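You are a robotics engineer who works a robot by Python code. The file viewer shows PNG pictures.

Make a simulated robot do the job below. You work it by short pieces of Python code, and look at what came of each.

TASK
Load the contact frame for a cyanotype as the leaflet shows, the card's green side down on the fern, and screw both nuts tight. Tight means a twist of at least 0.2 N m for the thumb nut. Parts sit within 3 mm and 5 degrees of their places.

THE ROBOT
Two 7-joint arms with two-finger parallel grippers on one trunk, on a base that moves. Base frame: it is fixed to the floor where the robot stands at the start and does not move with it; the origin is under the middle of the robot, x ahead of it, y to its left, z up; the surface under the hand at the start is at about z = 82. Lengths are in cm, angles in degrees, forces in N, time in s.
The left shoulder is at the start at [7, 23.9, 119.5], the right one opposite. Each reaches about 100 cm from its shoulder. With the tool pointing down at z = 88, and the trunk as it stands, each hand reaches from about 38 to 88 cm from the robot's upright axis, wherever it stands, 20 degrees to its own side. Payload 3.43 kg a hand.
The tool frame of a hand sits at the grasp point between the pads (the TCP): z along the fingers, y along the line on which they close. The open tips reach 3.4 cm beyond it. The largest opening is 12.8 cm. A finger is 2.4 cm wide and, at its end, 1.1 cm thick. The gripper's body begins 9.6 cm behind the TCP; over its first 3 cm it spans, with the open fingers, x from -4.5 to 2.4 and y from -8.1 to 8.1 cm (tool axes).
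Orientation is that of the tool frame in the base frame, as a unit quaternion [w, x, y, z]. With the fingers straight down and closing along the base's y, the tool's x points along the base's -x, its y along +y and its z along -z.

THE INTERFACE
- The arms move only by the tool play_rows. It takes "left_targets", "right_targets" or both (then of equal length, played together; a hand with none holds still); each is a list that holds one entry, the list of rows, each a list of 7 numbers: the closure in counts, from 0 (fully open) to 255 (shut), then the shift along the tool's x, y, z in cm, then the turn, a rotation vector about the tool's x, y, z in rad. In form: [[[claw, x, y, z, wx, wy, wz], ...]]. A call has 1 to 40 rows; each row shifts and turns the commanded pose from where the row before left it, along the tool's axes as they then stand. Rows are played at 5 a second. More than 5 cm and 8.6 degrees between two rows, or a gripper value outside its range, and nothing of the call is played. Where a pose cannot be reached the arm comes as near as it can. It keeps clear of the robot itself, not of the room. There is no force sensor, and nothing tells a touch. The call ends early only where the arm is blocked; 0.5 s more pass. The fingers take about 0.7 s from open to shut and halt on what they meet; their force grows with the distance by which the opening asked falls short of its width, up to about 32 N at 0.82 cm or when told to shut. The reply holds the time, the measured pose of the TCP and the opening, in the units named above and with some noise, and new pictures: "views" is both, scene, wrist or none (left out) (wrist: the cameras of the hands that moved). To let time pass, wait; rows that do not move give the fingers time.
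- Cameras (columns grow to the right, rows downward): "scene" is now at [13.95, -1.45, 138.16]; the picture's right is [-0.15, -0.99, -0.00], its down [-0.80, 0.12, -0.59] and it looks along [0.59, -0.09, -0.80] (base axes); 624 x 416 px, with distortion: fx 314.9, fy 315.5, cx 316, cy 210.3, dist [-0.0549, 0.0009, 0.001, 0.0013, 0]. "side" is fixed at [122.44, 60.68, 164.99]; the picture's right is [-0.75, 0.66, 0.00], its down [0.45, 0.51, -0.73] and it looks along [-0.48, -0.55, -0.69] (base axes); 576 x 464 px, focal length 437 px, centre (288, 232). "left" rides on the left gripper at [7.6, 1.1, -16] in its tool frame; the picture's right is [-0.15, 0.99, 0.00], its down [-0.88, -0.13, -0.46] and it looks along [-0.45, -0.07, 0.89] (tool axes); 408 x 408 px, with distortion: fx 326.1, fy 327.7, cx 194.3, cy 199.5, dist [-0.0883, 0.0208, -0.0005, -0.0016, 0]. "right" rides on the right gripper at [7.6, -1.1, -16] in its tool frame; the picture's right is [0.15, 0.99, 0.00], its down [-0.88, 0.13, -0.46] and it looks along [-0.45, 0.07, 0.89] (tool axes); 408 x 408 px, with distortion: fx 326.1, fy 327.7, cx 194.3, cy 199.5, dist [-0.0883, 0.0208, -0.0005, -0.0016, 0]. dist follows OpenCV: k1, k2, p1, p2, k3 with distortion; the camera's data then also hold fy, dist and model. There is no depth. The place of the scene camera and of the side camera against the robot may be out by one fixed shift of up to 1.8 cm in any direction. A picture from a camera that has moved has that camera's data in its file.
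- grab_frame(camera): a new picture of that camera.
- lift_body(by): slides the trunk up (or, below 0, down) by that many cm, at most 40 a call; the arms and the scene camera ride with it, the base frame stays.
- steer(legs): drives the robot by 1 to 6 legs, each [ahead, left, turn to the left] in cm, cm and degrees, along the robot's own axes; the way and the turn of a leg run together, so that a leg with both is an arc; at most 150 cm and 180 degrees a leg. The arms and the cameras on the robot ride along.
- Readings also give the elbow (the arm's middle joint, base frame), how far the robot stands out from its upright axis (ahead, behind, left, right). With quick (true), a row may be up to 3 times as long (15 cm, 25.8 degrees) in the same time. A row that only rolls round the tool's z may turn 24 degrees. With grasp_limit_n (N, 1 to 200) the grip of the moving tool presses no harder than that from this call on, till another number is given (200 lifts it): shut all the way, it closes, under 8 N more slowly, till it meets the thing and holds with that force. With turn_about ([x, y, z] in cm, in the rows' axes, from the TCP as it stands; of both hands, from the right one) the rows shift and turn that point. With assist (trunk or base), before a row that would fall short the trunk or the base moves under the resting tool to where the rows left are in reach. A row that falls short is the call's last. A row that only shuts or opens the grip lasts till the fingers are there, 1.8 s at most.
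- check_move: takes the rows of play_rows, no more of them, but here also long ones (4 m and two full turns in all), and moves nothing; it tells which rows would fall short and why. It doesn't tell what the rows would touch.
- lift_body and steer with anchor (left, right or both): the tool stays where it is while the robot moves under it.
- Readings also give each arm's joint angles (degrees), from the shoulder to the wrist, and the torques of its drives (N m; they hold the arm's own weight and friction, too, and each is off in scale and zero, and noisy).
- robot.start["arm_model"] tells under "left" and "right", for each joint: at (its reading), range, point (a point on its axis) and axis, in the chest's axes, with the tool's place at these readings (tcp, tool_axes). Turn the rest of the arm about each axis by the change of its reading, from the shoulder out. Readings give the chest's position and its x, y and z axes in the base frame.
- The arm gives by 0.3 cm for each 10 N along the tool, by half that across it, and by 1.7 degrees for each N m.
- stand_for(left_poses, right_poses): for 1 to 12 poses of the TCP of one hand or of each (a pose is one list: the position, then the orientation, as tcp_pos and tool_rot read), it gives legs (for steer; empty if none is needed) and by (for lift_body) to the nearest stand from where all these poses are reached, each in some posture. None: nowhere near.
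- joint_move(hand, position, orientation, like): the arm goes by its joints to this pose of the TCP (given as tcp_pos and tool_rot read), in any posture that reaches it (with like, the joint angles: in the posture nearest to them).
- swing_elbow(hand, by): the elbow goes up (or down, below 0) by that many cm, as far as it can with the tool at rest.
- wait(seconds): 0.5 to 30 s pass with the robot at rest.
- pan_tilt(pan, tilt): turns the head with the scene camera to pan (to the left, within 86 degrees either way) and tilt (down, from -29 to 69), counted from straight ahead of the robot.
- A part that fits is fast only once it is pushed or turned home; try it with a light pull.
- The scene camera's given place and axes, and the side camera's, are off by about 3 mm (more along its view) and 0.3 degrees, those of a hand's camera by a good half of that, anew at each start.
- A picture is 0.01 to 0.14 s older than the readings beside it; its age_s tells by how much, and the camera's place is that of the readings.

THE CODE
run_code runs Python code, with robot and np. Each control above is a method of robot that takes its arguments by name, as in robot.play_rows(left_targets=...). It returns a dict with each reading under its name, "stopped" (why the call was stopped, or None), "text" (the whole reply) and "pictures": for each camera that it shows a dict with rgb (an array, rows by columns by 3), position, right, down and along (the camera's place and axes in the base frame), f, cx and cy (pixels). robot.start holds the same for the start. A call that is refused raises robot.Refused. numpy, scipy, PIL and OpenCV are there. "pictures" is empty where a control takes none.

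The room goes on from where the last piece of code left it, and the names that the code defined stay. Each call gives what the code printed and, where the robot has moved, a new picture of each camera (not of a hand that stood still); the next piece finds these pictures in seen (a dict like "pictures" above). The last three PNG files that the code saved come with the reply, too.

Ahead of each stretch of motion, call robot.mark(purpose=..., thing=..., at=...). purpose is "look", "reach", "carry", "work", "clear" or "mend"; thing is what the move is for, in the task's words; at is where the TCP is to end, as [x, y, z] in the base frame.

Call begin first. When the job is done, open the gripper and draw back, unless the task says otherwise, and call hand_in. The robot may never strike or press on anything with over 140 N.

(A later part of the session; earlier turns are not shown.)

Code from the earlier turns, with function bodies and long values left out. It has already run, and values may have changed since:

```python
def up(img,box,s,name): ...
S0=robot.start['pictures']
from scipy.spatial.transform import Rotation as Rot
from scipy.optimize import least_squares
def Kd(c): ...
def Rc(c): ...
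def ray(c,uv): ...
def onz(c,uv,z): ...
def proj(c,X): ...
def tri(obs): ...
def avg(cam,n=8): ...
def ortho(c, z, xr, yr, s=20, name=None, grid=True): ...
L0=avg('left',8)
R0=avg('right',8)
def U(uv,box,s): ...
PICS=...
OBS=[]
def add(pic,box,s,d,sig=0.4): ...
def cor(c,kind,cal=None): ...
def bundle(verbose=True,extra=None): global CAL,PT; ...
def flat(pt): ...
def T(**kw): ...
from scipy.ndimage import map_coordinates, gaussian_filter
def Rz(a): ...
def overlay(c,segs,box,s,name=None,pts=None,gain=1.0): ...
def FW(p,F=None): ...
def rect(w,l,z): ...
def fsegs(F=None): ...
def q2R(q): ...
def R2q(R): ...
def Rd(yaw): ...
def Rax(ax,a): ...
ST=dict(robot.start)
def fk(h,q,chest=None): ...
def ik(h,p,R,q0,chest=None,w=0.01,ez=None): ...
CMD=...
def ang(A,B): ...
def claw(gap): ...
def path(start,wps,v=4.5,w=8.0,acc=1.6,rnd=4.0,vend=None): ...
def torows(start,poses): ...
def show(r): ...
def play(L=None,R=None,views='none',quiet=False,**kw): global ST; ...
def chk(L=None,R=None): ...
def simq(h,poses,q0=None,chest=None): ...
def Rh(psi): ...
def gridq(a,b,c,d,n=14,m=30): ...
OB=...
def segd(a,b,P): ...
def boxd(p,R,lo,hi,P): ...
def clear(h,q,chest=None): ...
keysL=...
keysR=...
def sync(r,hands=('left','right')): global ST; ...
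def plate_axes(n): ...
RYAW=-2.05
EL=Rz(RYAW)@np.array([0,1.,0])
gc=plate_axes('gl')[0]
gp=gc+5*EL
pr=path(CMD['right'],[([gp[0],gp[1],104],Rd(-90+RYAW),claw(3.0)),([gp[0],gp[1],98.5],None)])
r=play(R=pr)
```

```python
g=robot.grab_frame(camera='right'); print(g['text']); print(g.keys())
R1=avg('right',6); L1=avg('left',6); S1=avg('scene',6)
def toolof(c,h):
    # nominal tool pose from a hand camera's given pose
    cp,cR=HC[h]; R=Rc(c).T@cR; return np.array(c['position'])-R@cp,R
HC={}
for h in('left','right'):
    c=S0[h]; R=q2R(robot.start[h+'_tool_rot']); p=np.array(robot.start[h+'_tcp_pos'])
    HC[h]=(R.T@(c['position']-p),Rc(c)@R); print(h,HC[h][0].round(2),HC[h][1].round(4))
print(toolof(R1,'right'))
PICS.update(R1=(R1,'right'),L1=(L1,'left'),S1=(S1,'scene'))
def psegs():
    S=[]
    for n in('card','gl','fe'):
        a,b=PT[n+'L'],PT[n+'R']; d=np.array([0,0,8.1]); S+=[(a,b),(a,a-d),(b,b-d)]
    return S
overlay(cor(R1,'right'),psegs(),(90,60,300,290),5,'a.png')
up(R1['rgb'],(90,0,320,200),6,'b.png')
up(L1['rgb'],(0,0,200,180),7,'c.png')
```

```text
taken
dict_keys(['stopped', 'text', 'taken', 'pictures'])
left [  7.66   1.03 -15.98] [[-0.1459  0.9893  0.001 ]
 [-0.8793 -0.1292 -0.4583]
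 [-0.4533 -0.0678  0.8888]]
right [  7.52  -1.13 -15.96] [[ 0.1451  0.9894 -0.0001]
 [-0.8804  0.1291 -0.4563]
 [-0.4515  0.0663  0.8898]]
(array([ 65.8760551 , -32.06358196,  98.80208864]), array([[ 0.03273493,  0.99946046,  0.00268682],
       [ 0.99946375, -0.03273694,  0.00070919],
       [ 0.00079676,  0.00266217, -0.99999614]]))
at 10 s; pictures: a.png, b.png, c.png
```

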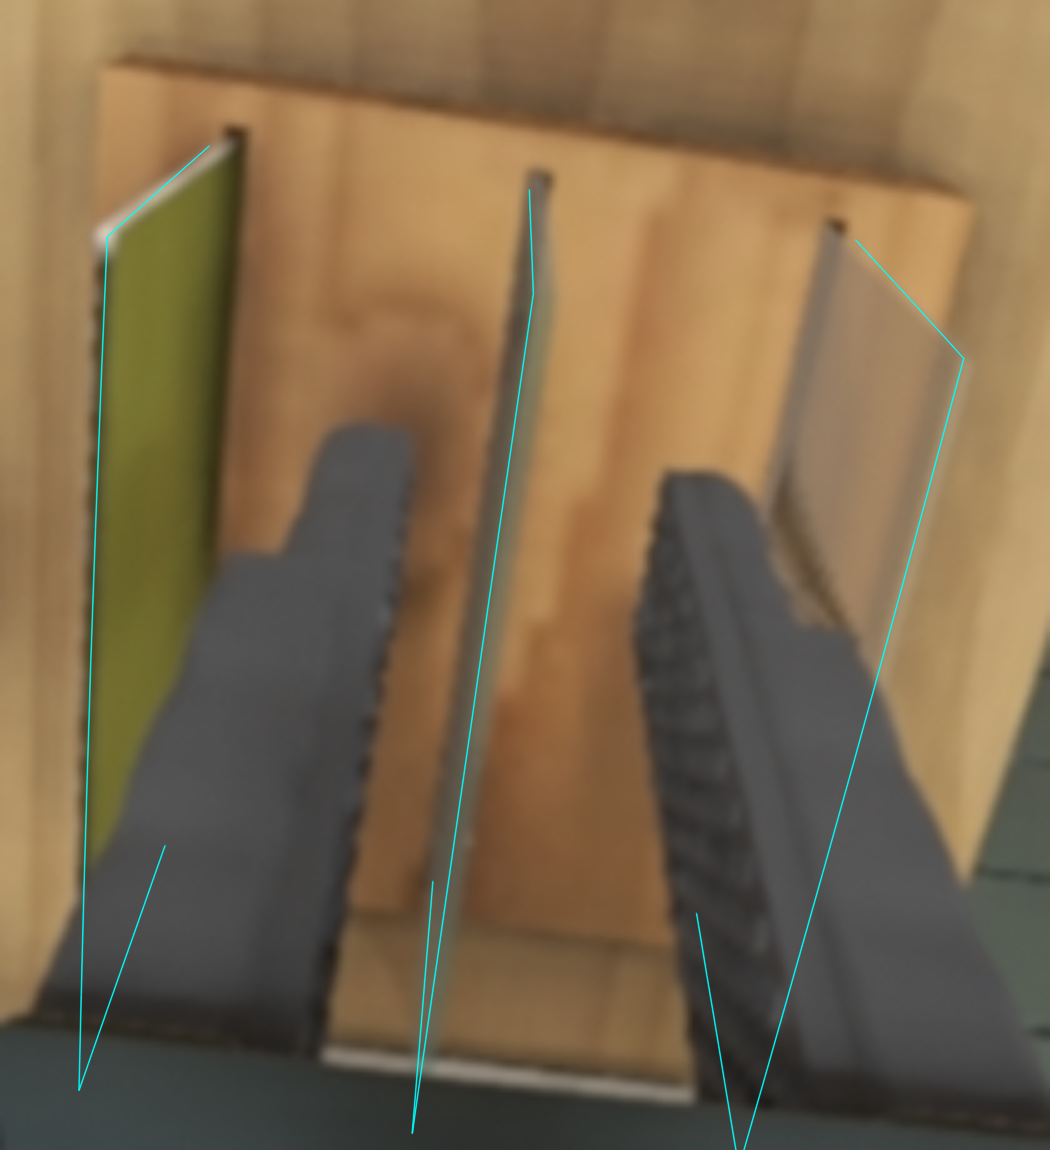

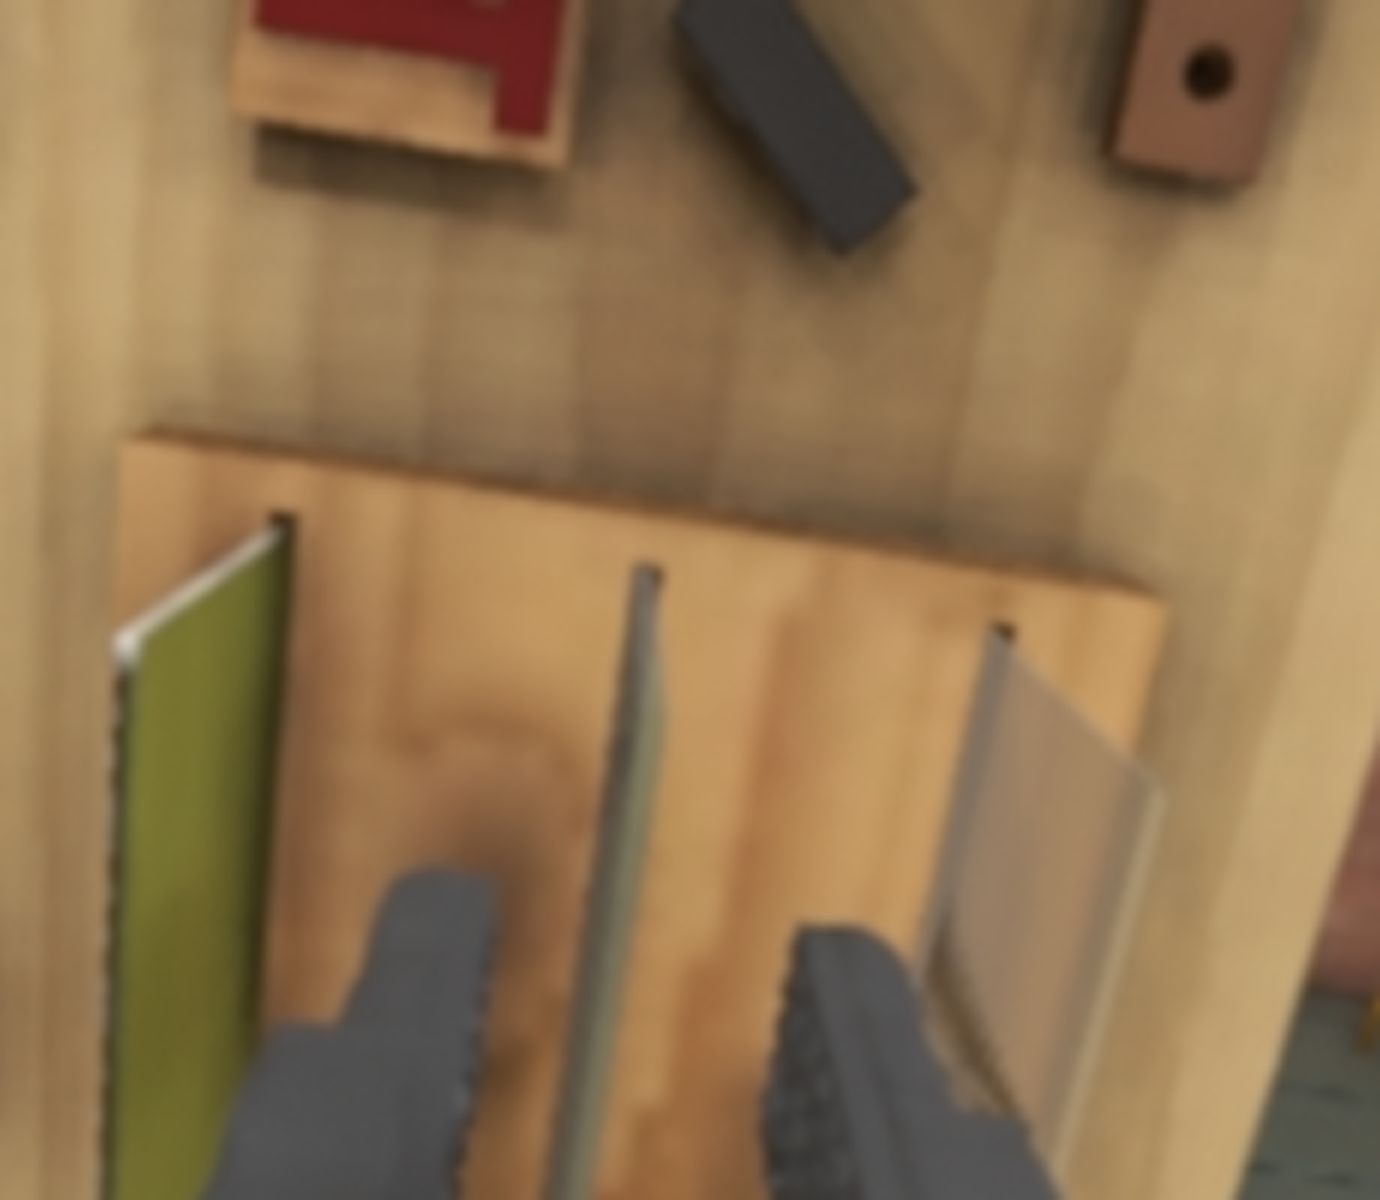

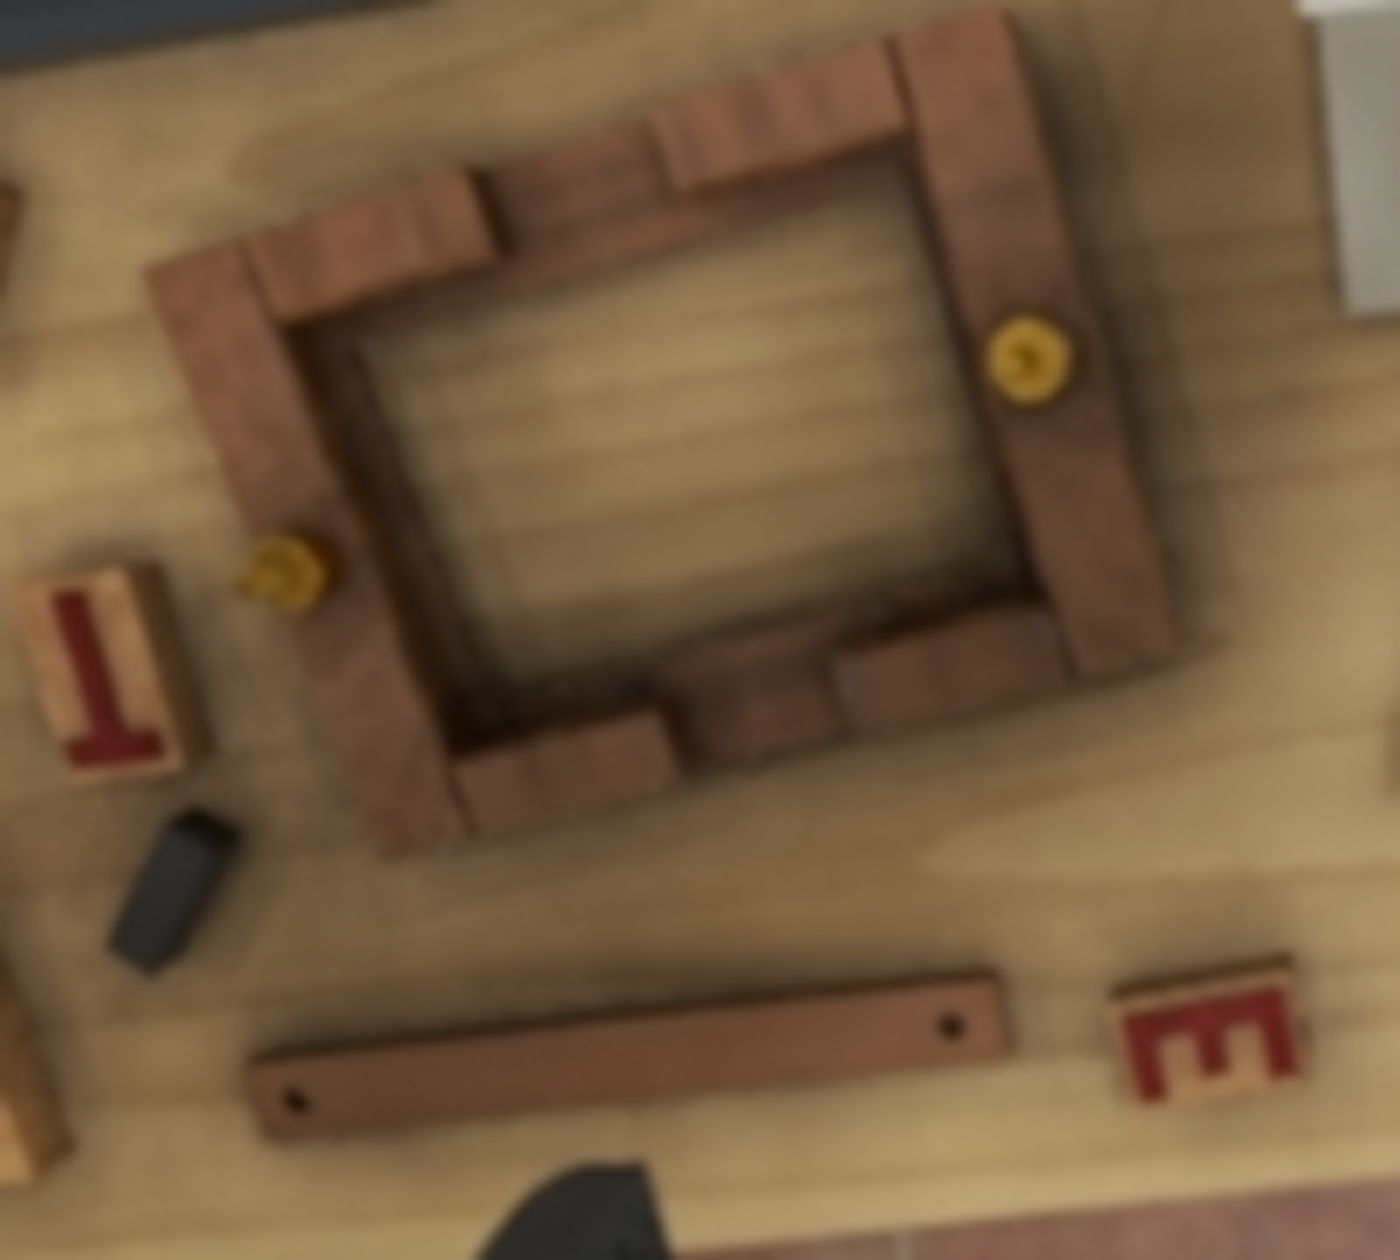

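```python
add('R1',(90,0),6,dict(hR=(1209,72),rkNL=(122,437),rkFL=(1172,601),slCL=(284,512),slGL=(649,564),slFL=(1003,622),cardL=(125,648),feL=(1163,790),TNR=(232,112)),0.5)
add('L1',(0,0),7,dict(hR=(296,1101),hL=(951,1027),oFL=(1176,656),oFR=(380,862),oNR=(141,270),oNL=(1003,5),cL=(1029,359),cR=(286,575),lbF=(1345,317),TNL=(128,567),TNR=(15,580)),0.45)
OBS=[o for o in OBS if not (o[0]=='SR' and o[1] in('slCR','bNR','rkNR')) and not o[1] in ('iFL','iFR','iNR','iNL')]
def flat(pt):
    z=np.array([pt[k][2] for k in ['oFL','oFR','oNL','oNR']]); z2=np.array([pt[k][2] for k in ['rkNL','rkFL','slCL','slGL','slFL']])
    return np.r_[(z-z.mean())/0.02,(z2-z2.mean())/0.03,(pt['hL'][2]-pt['hR'][2])/.02,(pt['cardL'][2]-pt['cardR'][2])/.03,(pt['bNL'][2]-pt['rkbNL'][2])/.05,(pt['tL'][2]-pt['tR'][2])/.03,(pt['cL'][2]-pt['cR'][2])/.03]
bundle(extra=flat)
C={k:cor(*v) for k,v in PICS.items()}
HC={'left':(np.array([7.6,1.1,-16.]),None),'right':(np.array([7.6,-1.1,-16.]),None)}
# estimate the camera-in-tool pose from pairs of readings
PAIRS={'left':[(S0['left'],robot.start),(L0,robot.start),(L1,ST)],'right':[(S0['right'],robot.start),(R0,robot.start),(R1,ST)]}
def fitHC():
    for h in PAIRS:
        ps=[];Rs=[]
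        for c,r in PAIRS[h]:
            R=q2R(r[h+'_tool_rot']); ps.append(R.T@(c['position']-np.array(r[h+'_tcp_pos']))); Rs.append(Rc(c)@R)
        HC[h]=(np.mean(ps,0),Rot.from_matrix(np.array(Rs)).mean().as_matrix()); print(h,HC[h][0].round(3),np.std(ps,0).round(3))
fitHC()
def fingsegs(p,R,gap):
    S=[]
    for s in(1,-1):
        P=[np.array(v) for v in [(1.2,s*gap/2,-3),(1.2,s*gap/2,3.4),(-1.2,s*gap/2,3.4),(-1.2,s*gap/2,-3)]]
        S+=[(p+R@P[i],p+R@P[i+1],(255,255,0)) for i in range(3)]+[(p+R@P[1],p+R@(P[1]+[0,s*1.1,0]),(255,255,0))]
    return S
overlay(C['R1'],fingsegs(*toolof(R1,'right'),2.98),(130,120,280,240),9,'a.png',gain=1.5)
overlay(C['L1'],fingsegs(*toolof(L1,'left'),12.79),(40,110,380,250),4,'b.png',gain=1.8);
```

```text
scene [ 0.07 -0.06  0.02] [ 0.19 -0.11 -0.01]
side [ 0.11  0.09 -0.4 ] [ 0.09 -0.15 -0.05]
left [-0.02  0.06  0.01] [-0.11 -0.07  0.02]
right [ 0.01 -0.    0.07] [ 0.05  0.02 -0.07]
shift [ 0.28 -1.02 -0.05]
SR rms 0.23 []
SL rms 0.2 []
S0 rms 0.4 [('rkNL', [1.2, -0.6])]
SD rms 0.27 []
L0 rms 0.28 []
R0 rms 0.23 []
R1 rms 0.18 []
L1 rms 0.29 []
TNL [ 59.48 -20.79  83.94]
TNR [ 59.36 -23.84  83.82]
bNL [51.65  2.42 82.05]
cL [58.52  1.74 86.02]
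cR [ 60.22 -16.04  86.01]
cardL [ 59.92 -29.57  92.53]
cardR [ 59.37 -44.42  92.52]
chFL [49.08 -5.4  84.15]
chFR [ 48.42 -24.41  83.95]
feL [ 71.89 -29.87  92.55]
feR [ 71.34 -44.94  92.48]
glL [ 65.8  -29.67  92.62]
glR [ 65.34 -44.65  92.56]
hL [73.88 -3.87 83.16]
hR [ 73.19 -21.66  83.16]
lbF [58.78  8.75 81.86]
nut1 [36.14 -1.2  83.17]
oFL [65.38  3.66 84.42]
oFR [ 67.19 -16.64  84.43]
oNL [51.47  2.38 84.42]
oNR [ 53.37 -17.89  84.42]
rkFL [ 73.91 -28.95  84.3 ]
rkNL [ 57.94 -28.33  84.28]
rkbNL [ 57.95 -28.4   82.04]
slCL [ 60.41 -29.19  84.31]
slFL [ 71.43 -29.57  84.31]
slFR [ 71.2  -45.38  83.94]
slGL [ 65.93 -29.36  84.31]
tL [58.51  1.72 88.3 ]
tR [ 60.13 -15.97  88.3 ]
left [  7.651   1.082 -15.951] [0.019 0.078 0.045]
right [  7.532  -1.144 -15.964] [0.029 0.059 0.025]
at 10 s; pictures: a.png, b.png
```

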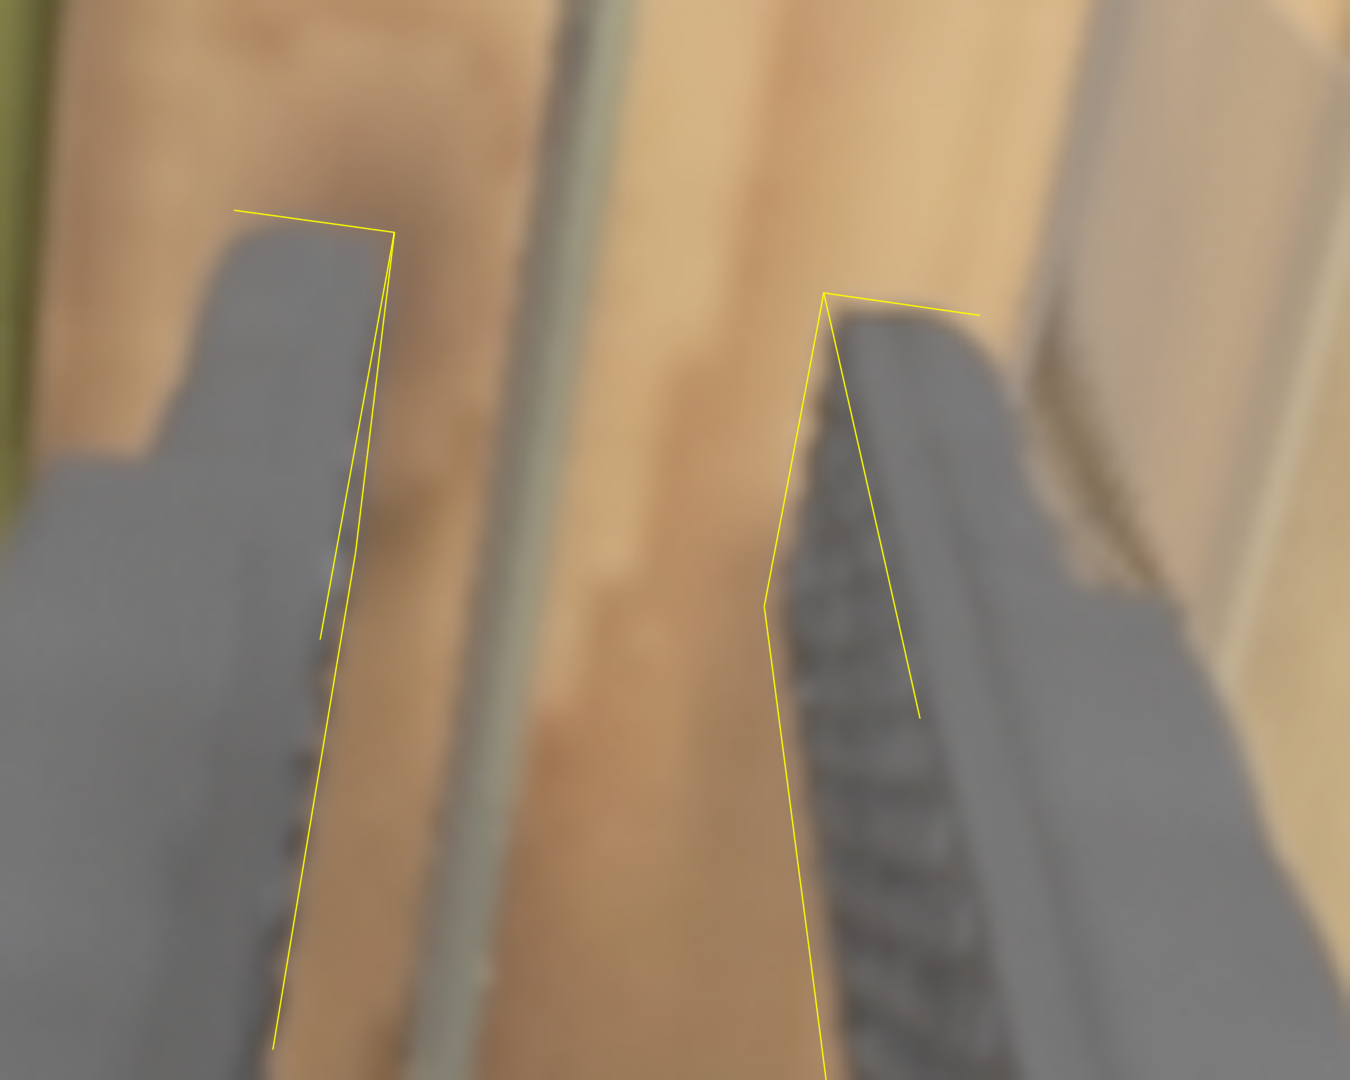

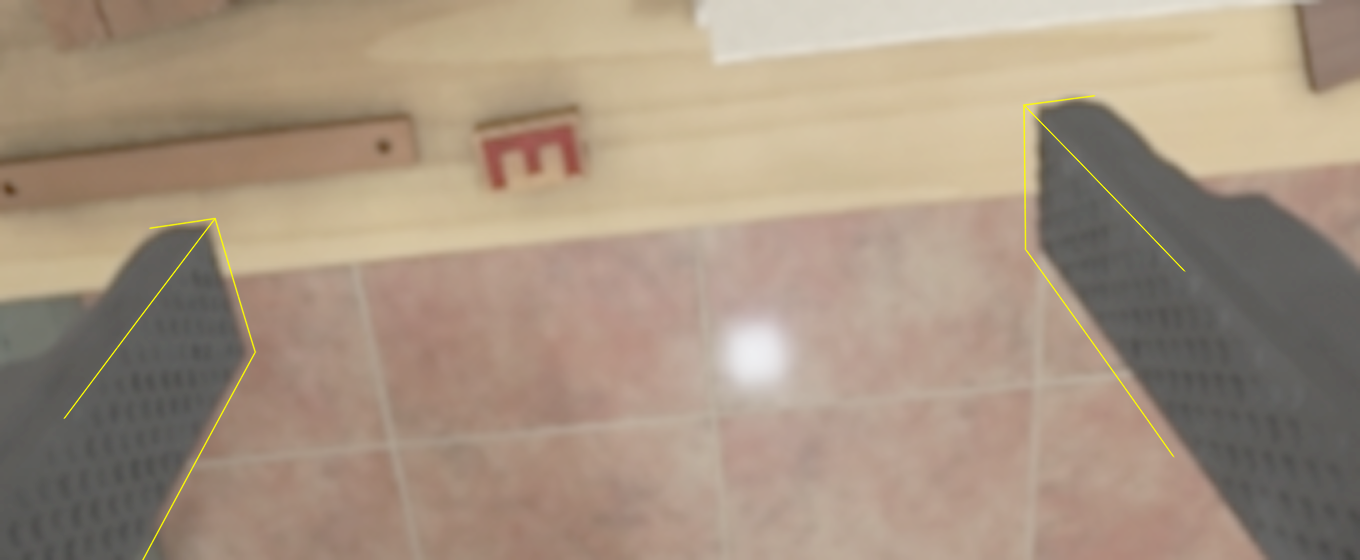

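```python
sync(ST)
RYAW=-2.15
EL=Rz(RYAW)@np.array([0,1.,0]); EN=Rz(RYAW)@np.array([1.,0,0])
def pinchpt(n,sl):
    c=(PT[n+'L']+PT[n+'R'])/2
    c=c+EN*((PT[sl]-c)@EN); p=c+5*EL; p[2]=92.95; return p
GP={'glass':pinchpt('gl','slGL'),'fern':pinchpt('fe','slFL'),'card':pinchpt('card','slCL')}
print(GP)
RP=Rd(-90+RYAW)
robot.mark(purpose="reach", thing="glass", at=GP['glass'].tolist())
pr=path(CMD['right'],[(GP['glass'],RP,claw(2.0),2.5)])
pr+=[(GP['glass'],RP,255)]
r=play(R=pr)
```

```text
{'glass': array([ 65.82887075, -32.16582465,  92.95      ]), 'fern': array([ 71.3207269 , -32.38981576,  92.95      ]), 'card': array([ 60.30878682, -32.01725568,  92.95      ])}
left [ 65.17   8.07 123.92] err [ 0.03 -0.01 -0.01] [0. 0. 0.] gap 12.79 q [98.6, 20.5, -77.6, 83.2, -83.7, 106.2, -115.5] elb [47.88, 36.1, 137.89] tq [26.69, 0.77, 7.35, -1.95, -0.11, -0.08, -0.1]
right [ 65.68 -32.16  92.98] err [-0.15  0.01  0.03] [ 0.15 -0.49 -0.2 ] gap 0.22 q [63.4, 43.8, -69.1, 87.5, -109.4, 90.0, -47.7] elb [37.07, -51.53, 117.37] tq [23.49, 2.41, 8.34, 1.8, 1.09, 0.75, -0.27]
t 12.2 stopped None chest [0.76, -0.18, 131.2]
at 12 s; pictures: scene, right, side
```

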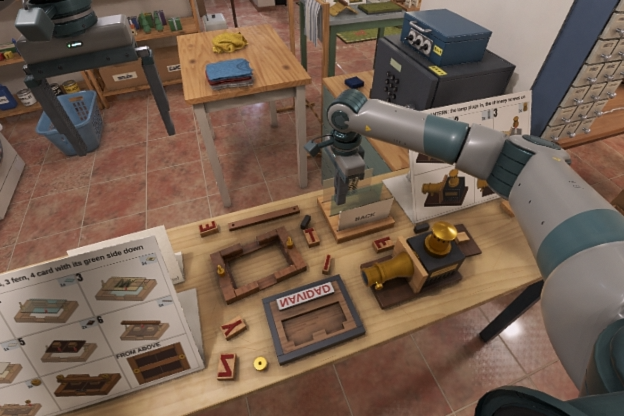

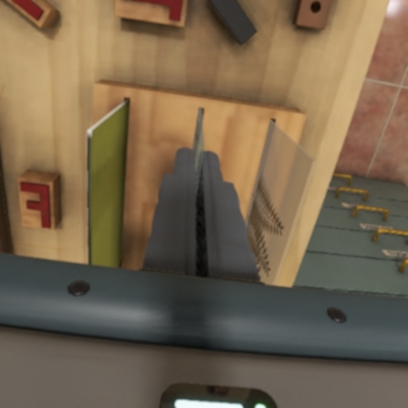

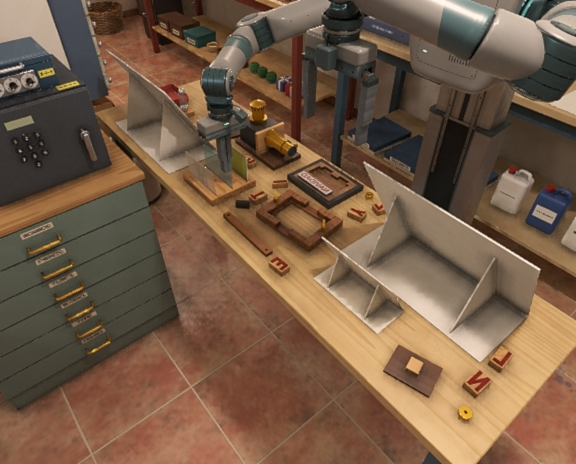

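```python
R2=avg('right',4); PAIRS['right'].append((R2,ST)); fitHC()
c=cor(R2,'right')
overlay(c,[],(80,70,330,200),5,'a.png',pts=[PT[k] for k in('slCL','slGL','slFL','rkNL','rkFL','cardL','feL','glL')])
print(toolof(R2,'right'))
def plate_pts(p,R):
    return np.array([p+R@np.array([x,0,z]) for x in np.linspace(-12.5,2.5,6) for z in np.linspace(.4,10.4,5)])
PSI=100; RH=Rh(PSI); HP=np.array([62,-16,112.])
def carry_path(n):
    g=GP[n]+EN*0.2
    return path(CMD['right'],[(g+[0,0,0.6],RP,255,1.0),(g+[0,0,3],RP,255,1.5),(g+[0,0,13],RP,255),(HP,RH,255)],rnd=3)
pr=carry_path('glass')
o=simq('right',pr)
for (p,R,g),x in zip(pr,o):
    P=plate_pts(p,R); i=P[:,2].argmin(); print(p.round(1),P[i].round(1),x[0].round(0),x[2][3].round(0),clear('right',x[0]))
```

```text
left [  7.651   1.082 -15.951] [0.019 0.078 0.045]
right [  7.535  -1.182 -15.926] [0.026 0.083 0.071]
(array([ 65.59907507, -32.14178351,  92.86284992]), array([[ 0.04006869,  0.99914643,  0.01004571],
       [ 0.99919175, -0.04009881,  0.00281538],
       [ 0.0032158 ,  0.00992479, -0.99994558]]))
[ 66.  -32.2  93.8] [ 65.6 -44.7  83.4] [  64.   43.  -69.   85. -109.   91.  -49.] [ 38. -51. 118.] (12.7, 'lantern', 'upper')
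[ 66.  -32.2  95.3] [ 65.6 -44.7  84.9] [  65.   43.  -69.   86. -108.   92.  -49.] [ 38. -51. 118.] (12.8, 'lantern', 'fing')
[ 66.  -32.2  96.9] [ 65.6 -44.7  86.5] [  67.   43.  -68.   87. -107.   94.  -48.] [ 38. -51. 119.] (12.9, 'lantern', 'fing')
[ 66.  -32.2 100. ] [ 65.6 -44.7  89.6] [  69.   44.  -68.   88. -105.   97.  -47.] [ 38. -52. 121.] (13.6, 'lantern', 'fing')
[ 66.  -32.1 104.2] [ 65.5 -44.6  93.8] [  72.   44.  -66.   89. -103.  101.  -47.] [ 39. -52. 122.] (15.1, 'leaflet2', 'body')
[ 65.8 -31.4 106.2] [ 64.2 -43.4  95.3] [ 74.  43. -65.  86. -99. 103. -45.] [ 40. -51. 123.] (15.7, 'leaflet2', 'body')
[ 65.6 -30.3 106.6] [ 62.1 -41.2  95.1] [ 73.  42. -63.  82. -94. 105. -42.] [ 40. -50. 123.] (15.3, 'leaflet2', 'body')
[ 65.3 -29.2 107.1] [ 60.  -38.8  95.1] [ 73.  40. -62.  78. -89. 106. -39.] [ 41. -49. 123.] (14.9, 'leaflet2', 'body')
[ 65.  -28.1 107.5] [ 58.  -36.3  95.3] [ 72.  39. -60.  74. -84. 107. -36.] [ 41. -49. 122.] (14.6, 'leaflet2', 'body')
[ 64.7 -26.9 107.9] [ 56.1 -33.7  95.9] [ 72.  38. -59.  71. -79. 108. -33.] [ 41. -48. 122.] (14.2, 'leaflet2', 'body')
[ 64.4 -25.8 108.3] [ 54.4 -31.   96.7] [ 70.  37. -57.  68. -74. 108. -29.] [ 41. -48. 121.] (13.6, 'leaflet2', 'body')
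[ 64.2 -24.7 108.8] [ 52.8 -28.2  97.7] [ 69.  37. -55.  66. -69. 107. -25.] [ 41. -48. 120.] (12.7, 'leaflet2', 'body')
[ 63.9 -23.6 109.2] [ 51.3 -25.4  99. ] [ 67.  37. -54.  65. -65. 106. -21.] [ 41. -47. 119.] (12.1, 'leaflet2', 'body')
[ 63.6 -22.4 109.6] [ 50.1 -22.5 100.5] [ 65.  37. -52.  65. -60. 105. -16.] [ 41. -48. 118.] (10.9, 'leaflet2', 'fore')
[ 63.3 -21.3 110. ] [ 49.2 -19.7 102.2] [ 63.  37. -50.  65. -55. 102. -11.] [ 40. -48. 117.] (9.5, 'leaflet2', 'fore')
[ 63.  -20.2 110.4] [ 48.4 -17.  104. ] [ 60.  37. -48.  67. -51.  98.  -7.] [ 39. -48. 115.] (8.2, 'leaflet2', 'fore')
[ 62.8 -19.  110.9] [ 47.9 -14.4 106.1] [ 57.  38. -47.  69. -47.  94.  -2.] [ 38. -48. 114.] (7.2, 'leaflet2', 'fore')
[ 62.5 -17.9 111.3] [ 47.7 -11.9 108.2] [ 53.  39. -45.  72. -43.  88.   2.] [ 37. -49. 112.] (6.6, 'leaflet2', 'fore')
[ 62.2 -16.9 111.7] [ 47.7  -9.7 110.2] [ 50.  39. -43.  75. -39.  83.   5.] [ 35. -49. 111.] (6.2, 'lantern', 'upper')
[ 62.1 -16.2 111.9] [ 47.8  -8.4 111.5] [ 48.  39. -42.  77. -38.  79.   7.] [ 34. -49. 110.] (5.7, 'lantern', 'fore')
[ 62. -16. 112.] [ 49.6 -17.8 112. ] [ 47.  39. -42.  78. -37.  78.   8.] [ 34. -50. 109.] (5.3, 'lantern', 'fore')
at 12 s; pictures: a.png
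```

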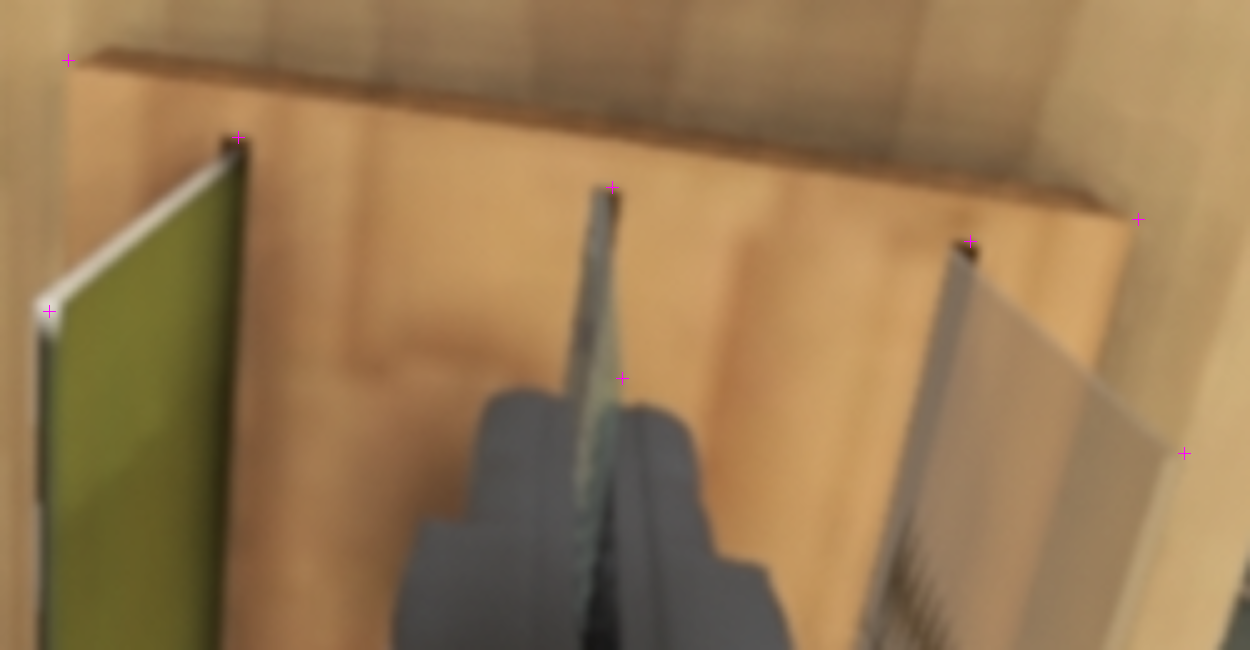

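```python
HP=np.array([62,-16,114.])
PC=HP+RH@np.array([-5,0,5.4]); RLH=Rd(PSI-90); print(PC)
def carry_path(n,dx=0.0):
    g=GP[n]+EN*dx
    return path(CMD['right'],[(g+[0,0,0.4],RP,255,1.0),(g+[0,0,3],RP,255,1.5),(g+[0,0,14.5],RP,255),(HP,RH,255)],rnd=3)
def delay(h,ps,n): return [tuple(CMD[h])]*n+list(ps)
pr=carry_path('glass',0.25)
pl=path(CMD['left'],[(PC+[0,0,6],RLH,0)],v=3)
pl=delay('left',pl,len(pr)-len(pl))
chk(L=pl,R=pr)
robot.mark(purpose="carry", thing="glass", at=HP.tolist())
r=play(L=pl,R=pr)
print(clear('right',r['right_joint angles']),clear('left',r['left_joint angles']))
```

```text
[ 56.13826108 -11.55027902 114.        ]
every row is in reach
left [ 55.9  -11.31 120.18] err [-0.24  0.24  0.18] [-0.08 -0.35 -0.24] gap 12.79 q [102.3, 1.7, -86.9, 85.6, -78.6, 94.1, -85.6] elb [48.91, 21.78, 140.84] tq [24.33, 2.85, 8.99, -3.29, -0.01, 0.12, 0.14]
right [ 61.82 -15.86 114.03] err [-0.18  0.14  0.03] [-0.07 -0.17 -0.26] gap 0.21 q [50.8, 43.1, -49.1, 81.4, -31.1, 73.3, 6.3] elb [33.83, -51.4, 112.24] tq [24.81, 5.53, 9.84, 2.54, 1.48, -0.4, -0.31]
t 17.8 stopped None chest [0.7, -0.12, 131.31]
(8.1, 'lantern', 'fore') (14.4, 'leaflet', 'fing')
at 18 s; pictures: scene, right, left, side
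```

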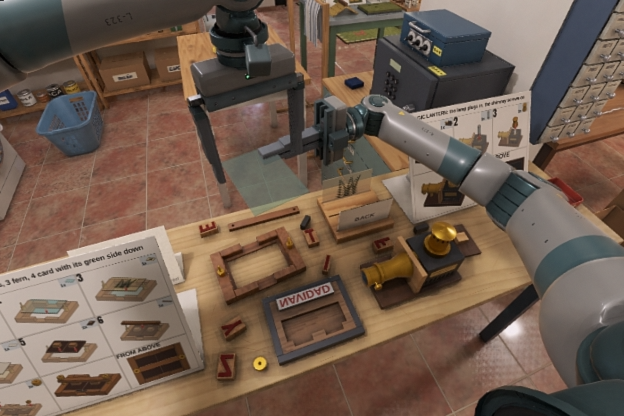

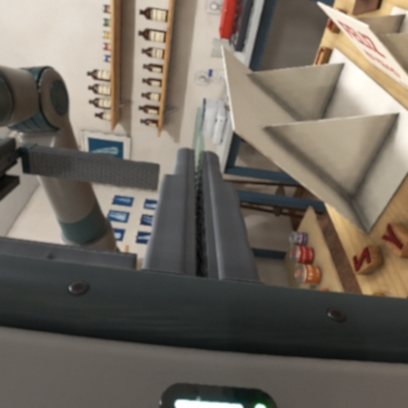

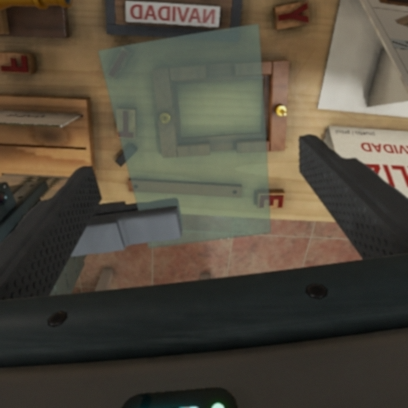

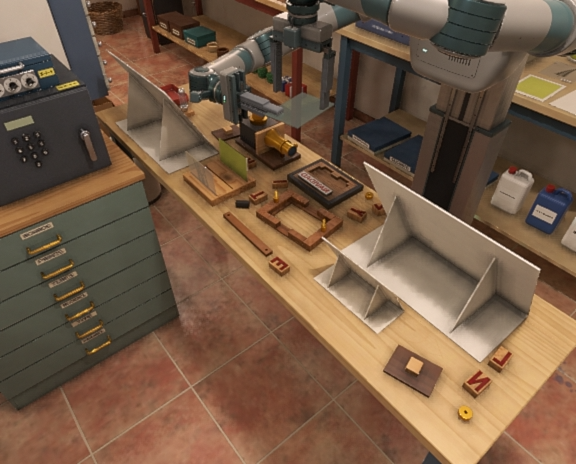

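```python
def snap(n=6,cams=('left','right','scene','side')):
    out={}
    for k in cams:
        c=avg(k,n); out[k]=cor(c,k); out[k+'_raw']=c
    return out
def edgepts(c,a,b,n=14,w=3.0,sig=0.8,t0=0.08,t1=0.92,pol=None,minmag=2.0):
    """subpixel colour-edge points near the projected segment a-b; returns (t, uv, normal, magnitude)"""
    if '_f' not in c or c.get('_s')!=sig: c['_f']=np.stack([gaussian_filter(c['rgb'][...,k].astype(float),sig) for k in range(3)],-1); c['_s']=sig
    F=c['_f']; a=np.array(a,float);b=np.array(b,float); out=[]; offs=np.arange(-w,w+.01,.1)
    for t in np.linspace(t0,t1,n):
        u,u2=proj(c,[a+t*(b-a),a+(t+.01)*(b-a)]); d=(u2-u)/np.linalg.norm(u2-u); nn=np.array([-d[1],d[0]])
        if not(4<u[0]<F.shape[1]-5 and 4<u[1]<F.shape[0]-5): continue
        pr=0
        for s in(-1.5,0,1.5):
            q=u+s*d+offs[:,None]*nn
            pr=pr+np.stack([map_coordinates(F[...,k],[q[:,1],q[:,0]],order=1) for k in range(3)],1)/3
        g=gaussian_filter(np.gradient(pr,.1,axis=0),(5,0),mode='nearest')
        m=np.linalg.norm(g,axis=1) if pol is None else g@np.array(pol,float)
        i=m.argmax()
        if 1<i<len(offs)-2 and m[i]>minmag: out.append((t,u+offs[i]*nn,nn,m[i]))
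    return out
def efit(model,x0,prior,items,iters=3,w=3.0,verbose=True):
    """model(x)-> dict name:(a,b); items: list of (cam,name,kw)"""
    x=np.array(x0,float); x0=x.copy(); prior=np.array(prior,float)
    for it in range(iters):
        M=model(x); E=[]
        for c,nm,kw in items:
            k=dict(w=w if it==0 else min(w,2.0)); k.update(kw); e=edgepts(c,*M[nm],**k)
            if e: E.append((c,nm,np.array([q[0] for q in e]),np.array([q[1] for q in e]),np.array([q[2] for q in e])))
        def f(x,split=False):
            M=model(x); res=[]
            for c,nm,t,uv,nn in E:
                a,b=map(np.array,M[nm]); res.append(((proj(c,a+t[:,None]*(b-a))-uv)*nn).sum(1))
            if split: return res
            return np.r_[np.concatenate(res)/0.4,(x-x0)/prior]
        x=least_squares(f,x,loss='soft_l1',f_scale=1.0).x
    if verbose: print(' '.join(f"{nm}:{len(r)}/{np.median(r):+.2f}/{np.std(r):.2f}" for (c,nm,*_),r in zip(E,f(x,True))))
    return x
def platemodel(p0,R0):
    # plate axes: x long, y wide, z normal ; x = dx,dy,dz,rx,ry,rz(deg),half length, half width
    def m(x):
        R=R0@Rot.from_rotvec(np.radians(x[3:6])).as_matrix(); p=p0+R0@x[:3]; l,w=x[6:8]
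        P=[p+R@np.array(v) for v in[(l,w,0),(-l,w,0),(-l,-w,0),(l,-w,0)]]
        return {'y+':(P[1],P[0]),'x-':(P[2],P[1]),'y-':(P[3],P[2]),'x+':(P[0],P[3])}
    return m
def tool(h): return np.array(ST[h+'_tcp_pos']),q2R(ST[h+'_tool_rot'])
A=snap(); PAIRS['left'].append((A['left_raw'],ST)); PAIRS['right'].append((A['right_raw'],ST)); fitHC()
pR,RR=tool('right'); pL,RL=tool('left')
pc=pR+RR@np.array([-5,0,5.4]); Rp=np.stack([-RR[:,0],RR[:,2],RR[:,1]],1); print(np.linalg.det(Rp))
m=platemodel(pc,Rp); x0=[0,0,0,0,0,0,7.5,5]
overlay(A['left'],list(m(np.array(x0,float)).values()),(60,0,330,270),5,'a.png')
overlay(A['scene'],list(m(np.array(x0,float)).values()),(190,110,340,230),8,'b.png')
overlay(A['right'],list(m(np.array(x0,float)).values())+fingsegs(pL,RL,12.8),(100,80,260,290),6,'c.png');
```

```text
left [  7.627   1.042 -15.9  ] [0.044 0.097 0.097]
right [  7.531  -1.154 -15.929] [0.025 0.093 0.064]
1.0000000000000002
at 18 s; pictures: a.png, b.png, c.png
```

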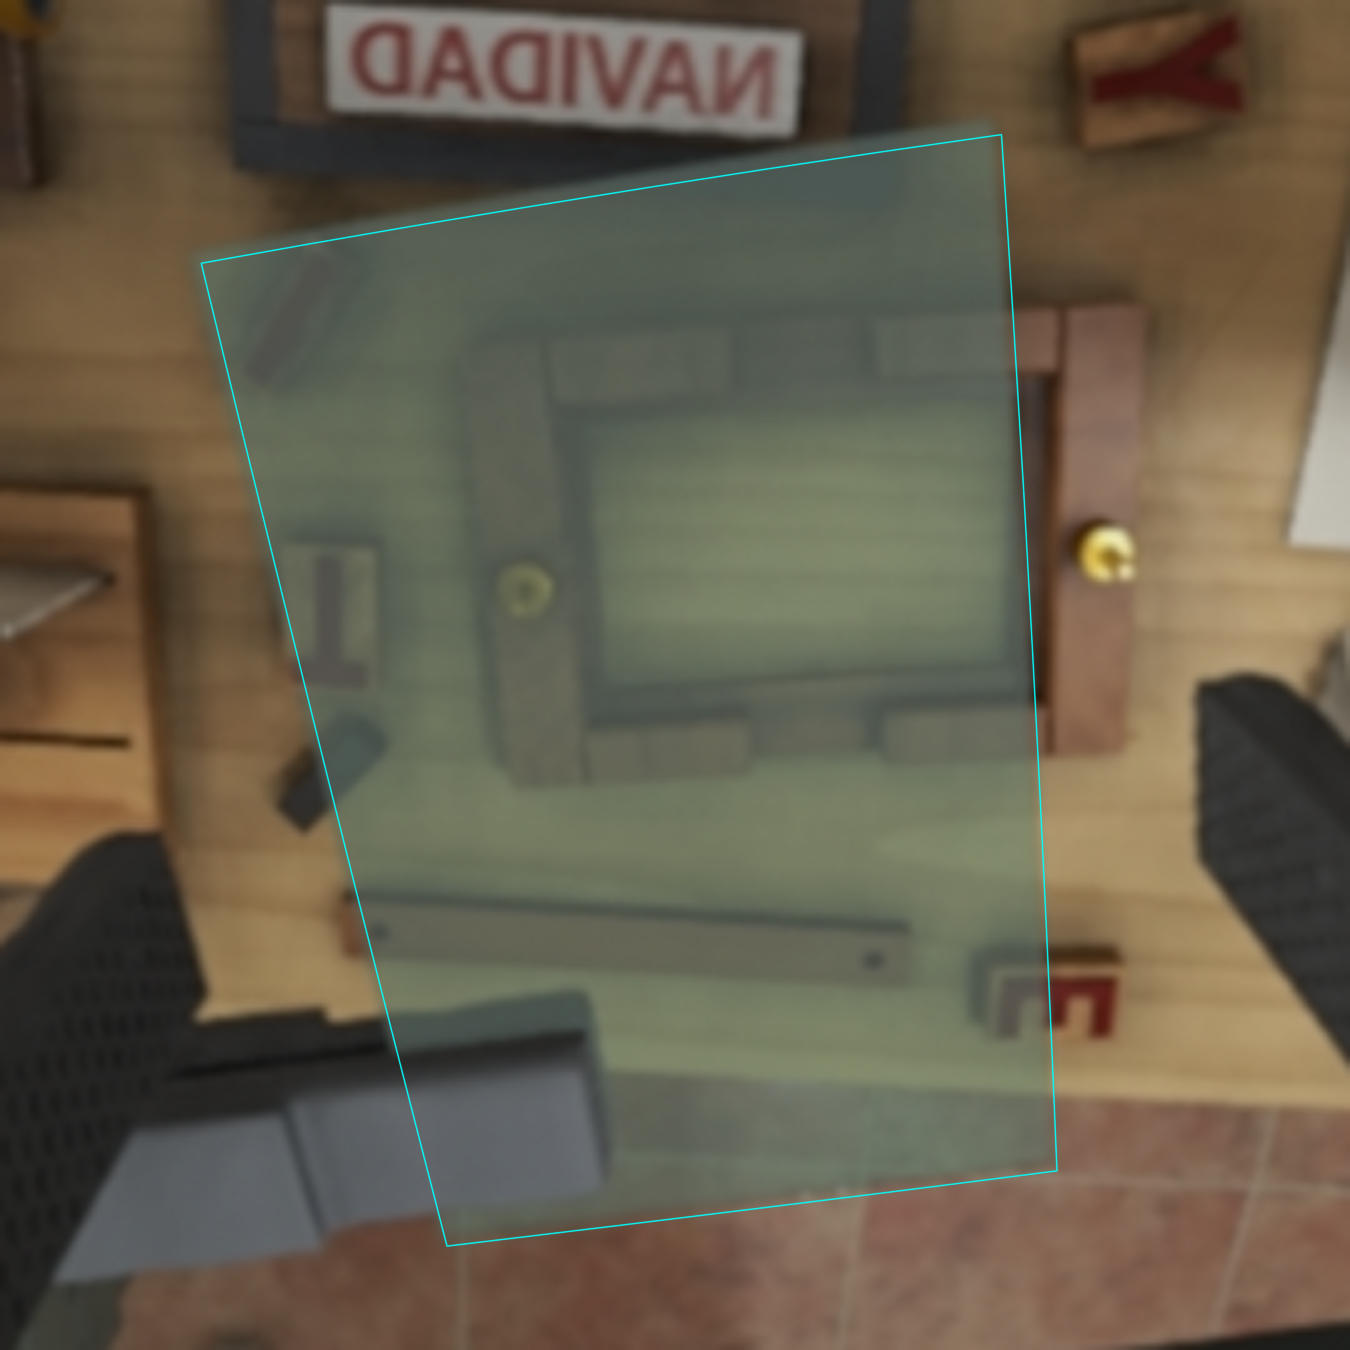

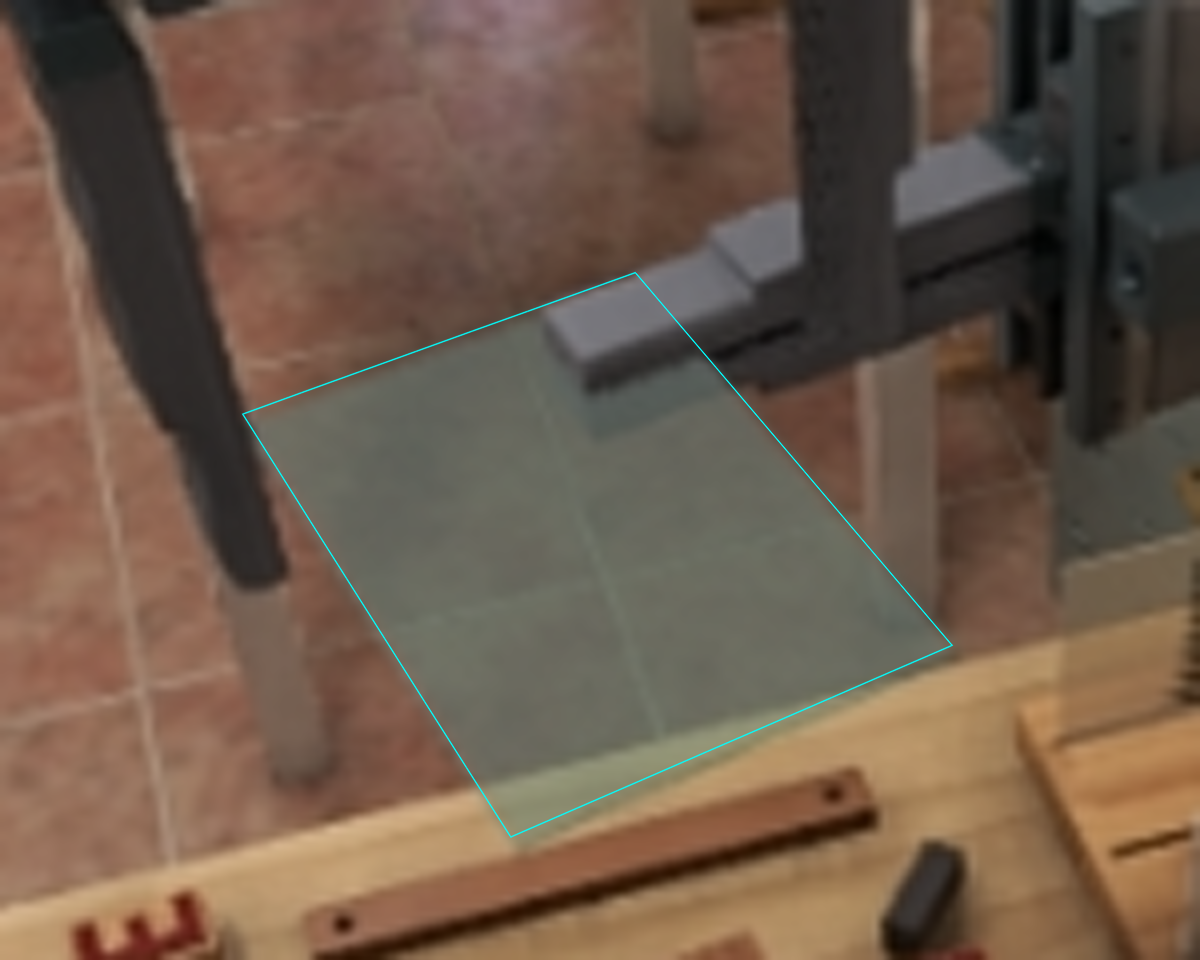

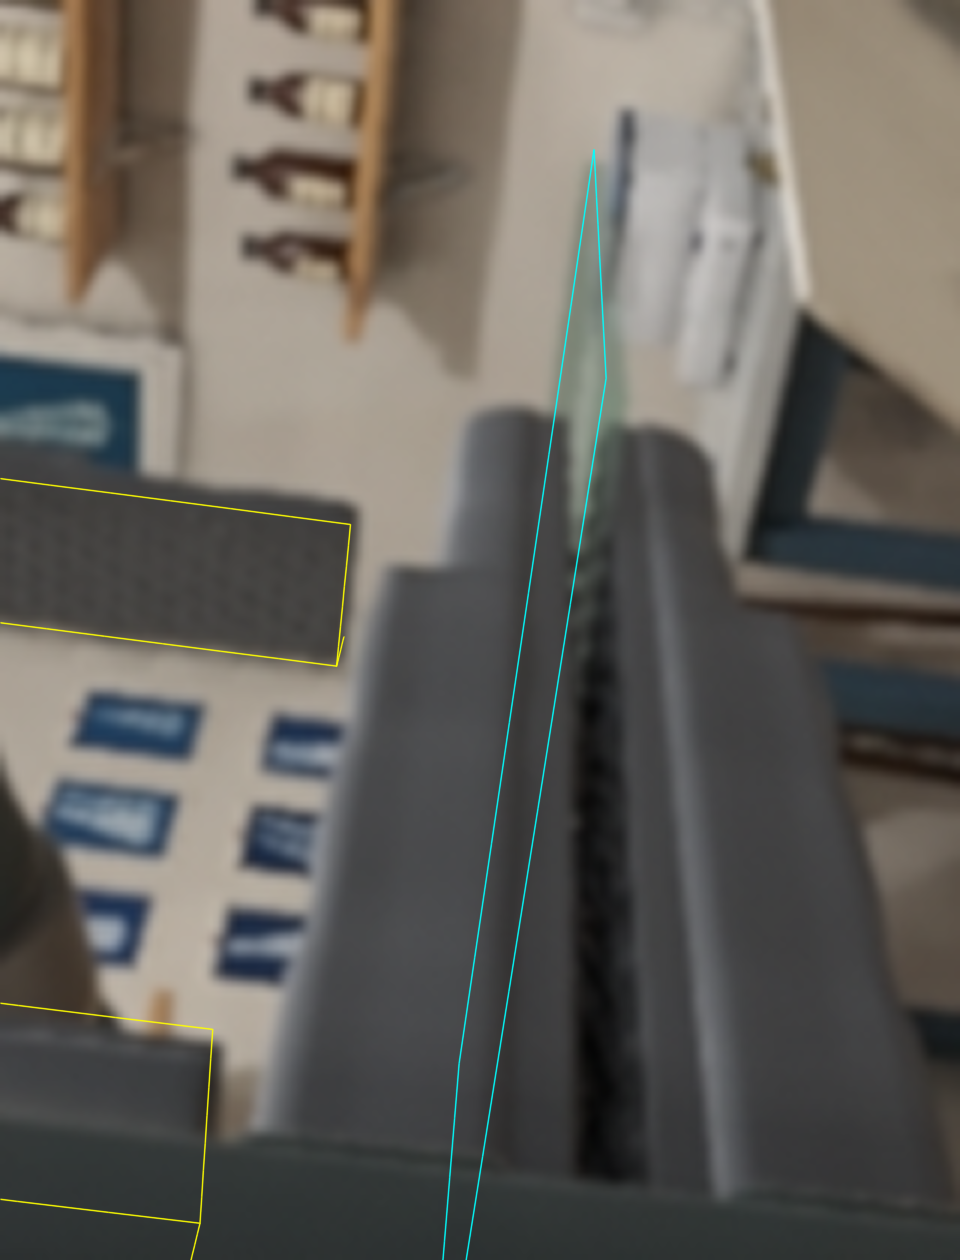

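```python
fs=[robot.grab_frame(camera='left')['pictures']['left'] for i in range(4)]
for f in fs: print(f['position'],f['along'],f['right'])
items=[(A['left'],k,{}) for k in('y+','x-','y-')]+[(A['left'],'x+',dict(t1=0.6))]+[(A['scene'],k,dict(w=2.5)) for k in('y+','x-')]+[(A['scene'],'x+',dict(t1=0.6)),(A['scene'],'y-',dict(t0=.45))]
x=efit(m,x0,[.5,.5,.15,.5,.5,1,.1,.1],items,w=4); print(x.round(3))
items=items[:4]
x2=efit(m,x0,[.5,.5,.02,.2,.2,1,.2,.2],items,w=4); print(x2.round(3))
print(toolof(A['left_raw'],'left')[0],pL,toolof(A['right_raw'],'right')[0],pR)
overlay(A['side'],list(m(x).values()),(235,70,345,140),10,'a.png');
```

```text
[ 48.2  -11.66 135.88] [ 0.4618  0.0093 -0.8869] [-0.0235  0.9997 -0.0018]
[ 48.2  -11.66 135.88] [ 0.4618  0.0093 -0.8869] [-0.0235  0.9997 -0.0018]
[ 48.2  -11.66 135.88] [ 0.4618  0.0093 -0.8869] [-0.0235  0.9997 -0.0018]
[ 48.2  -11.66 135.88] [ 0.4618  0.0093 -0.8869] [-0.0235  0.9997 -0.0018]
y+:13/+0.04/0.32 x-:14/+0.03/0.42 y-:11/-0.09/0.43 x+:14/-0.00/0.12 y+:12/-0.07/0.49 x-:14/-0.02/0.32 x+:9/+0.02/0.44 y-:11/+0.21/0.22
[ 0.052 -0.083  0.308 -0.062 -0.309 -0.238  7.62   5.091]
y+:13/-0.11/0.34 x-:14/-0.01/0.40 y-:11/-0.02/0.42 x+:14/-0.03/0.11
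[ 0.15  -0.073 -0.    -0.147 -0.09  -0.179  7.524  5.02 ]
[ 55.9725331  -11.40998336 120.01867282] [ 55.9  -11.31 120.18] [ 61.79076894 -15.88365053 113.95945633] [ 61.82 -15.86 114.03]
at 18 s; pictures: a.png
```

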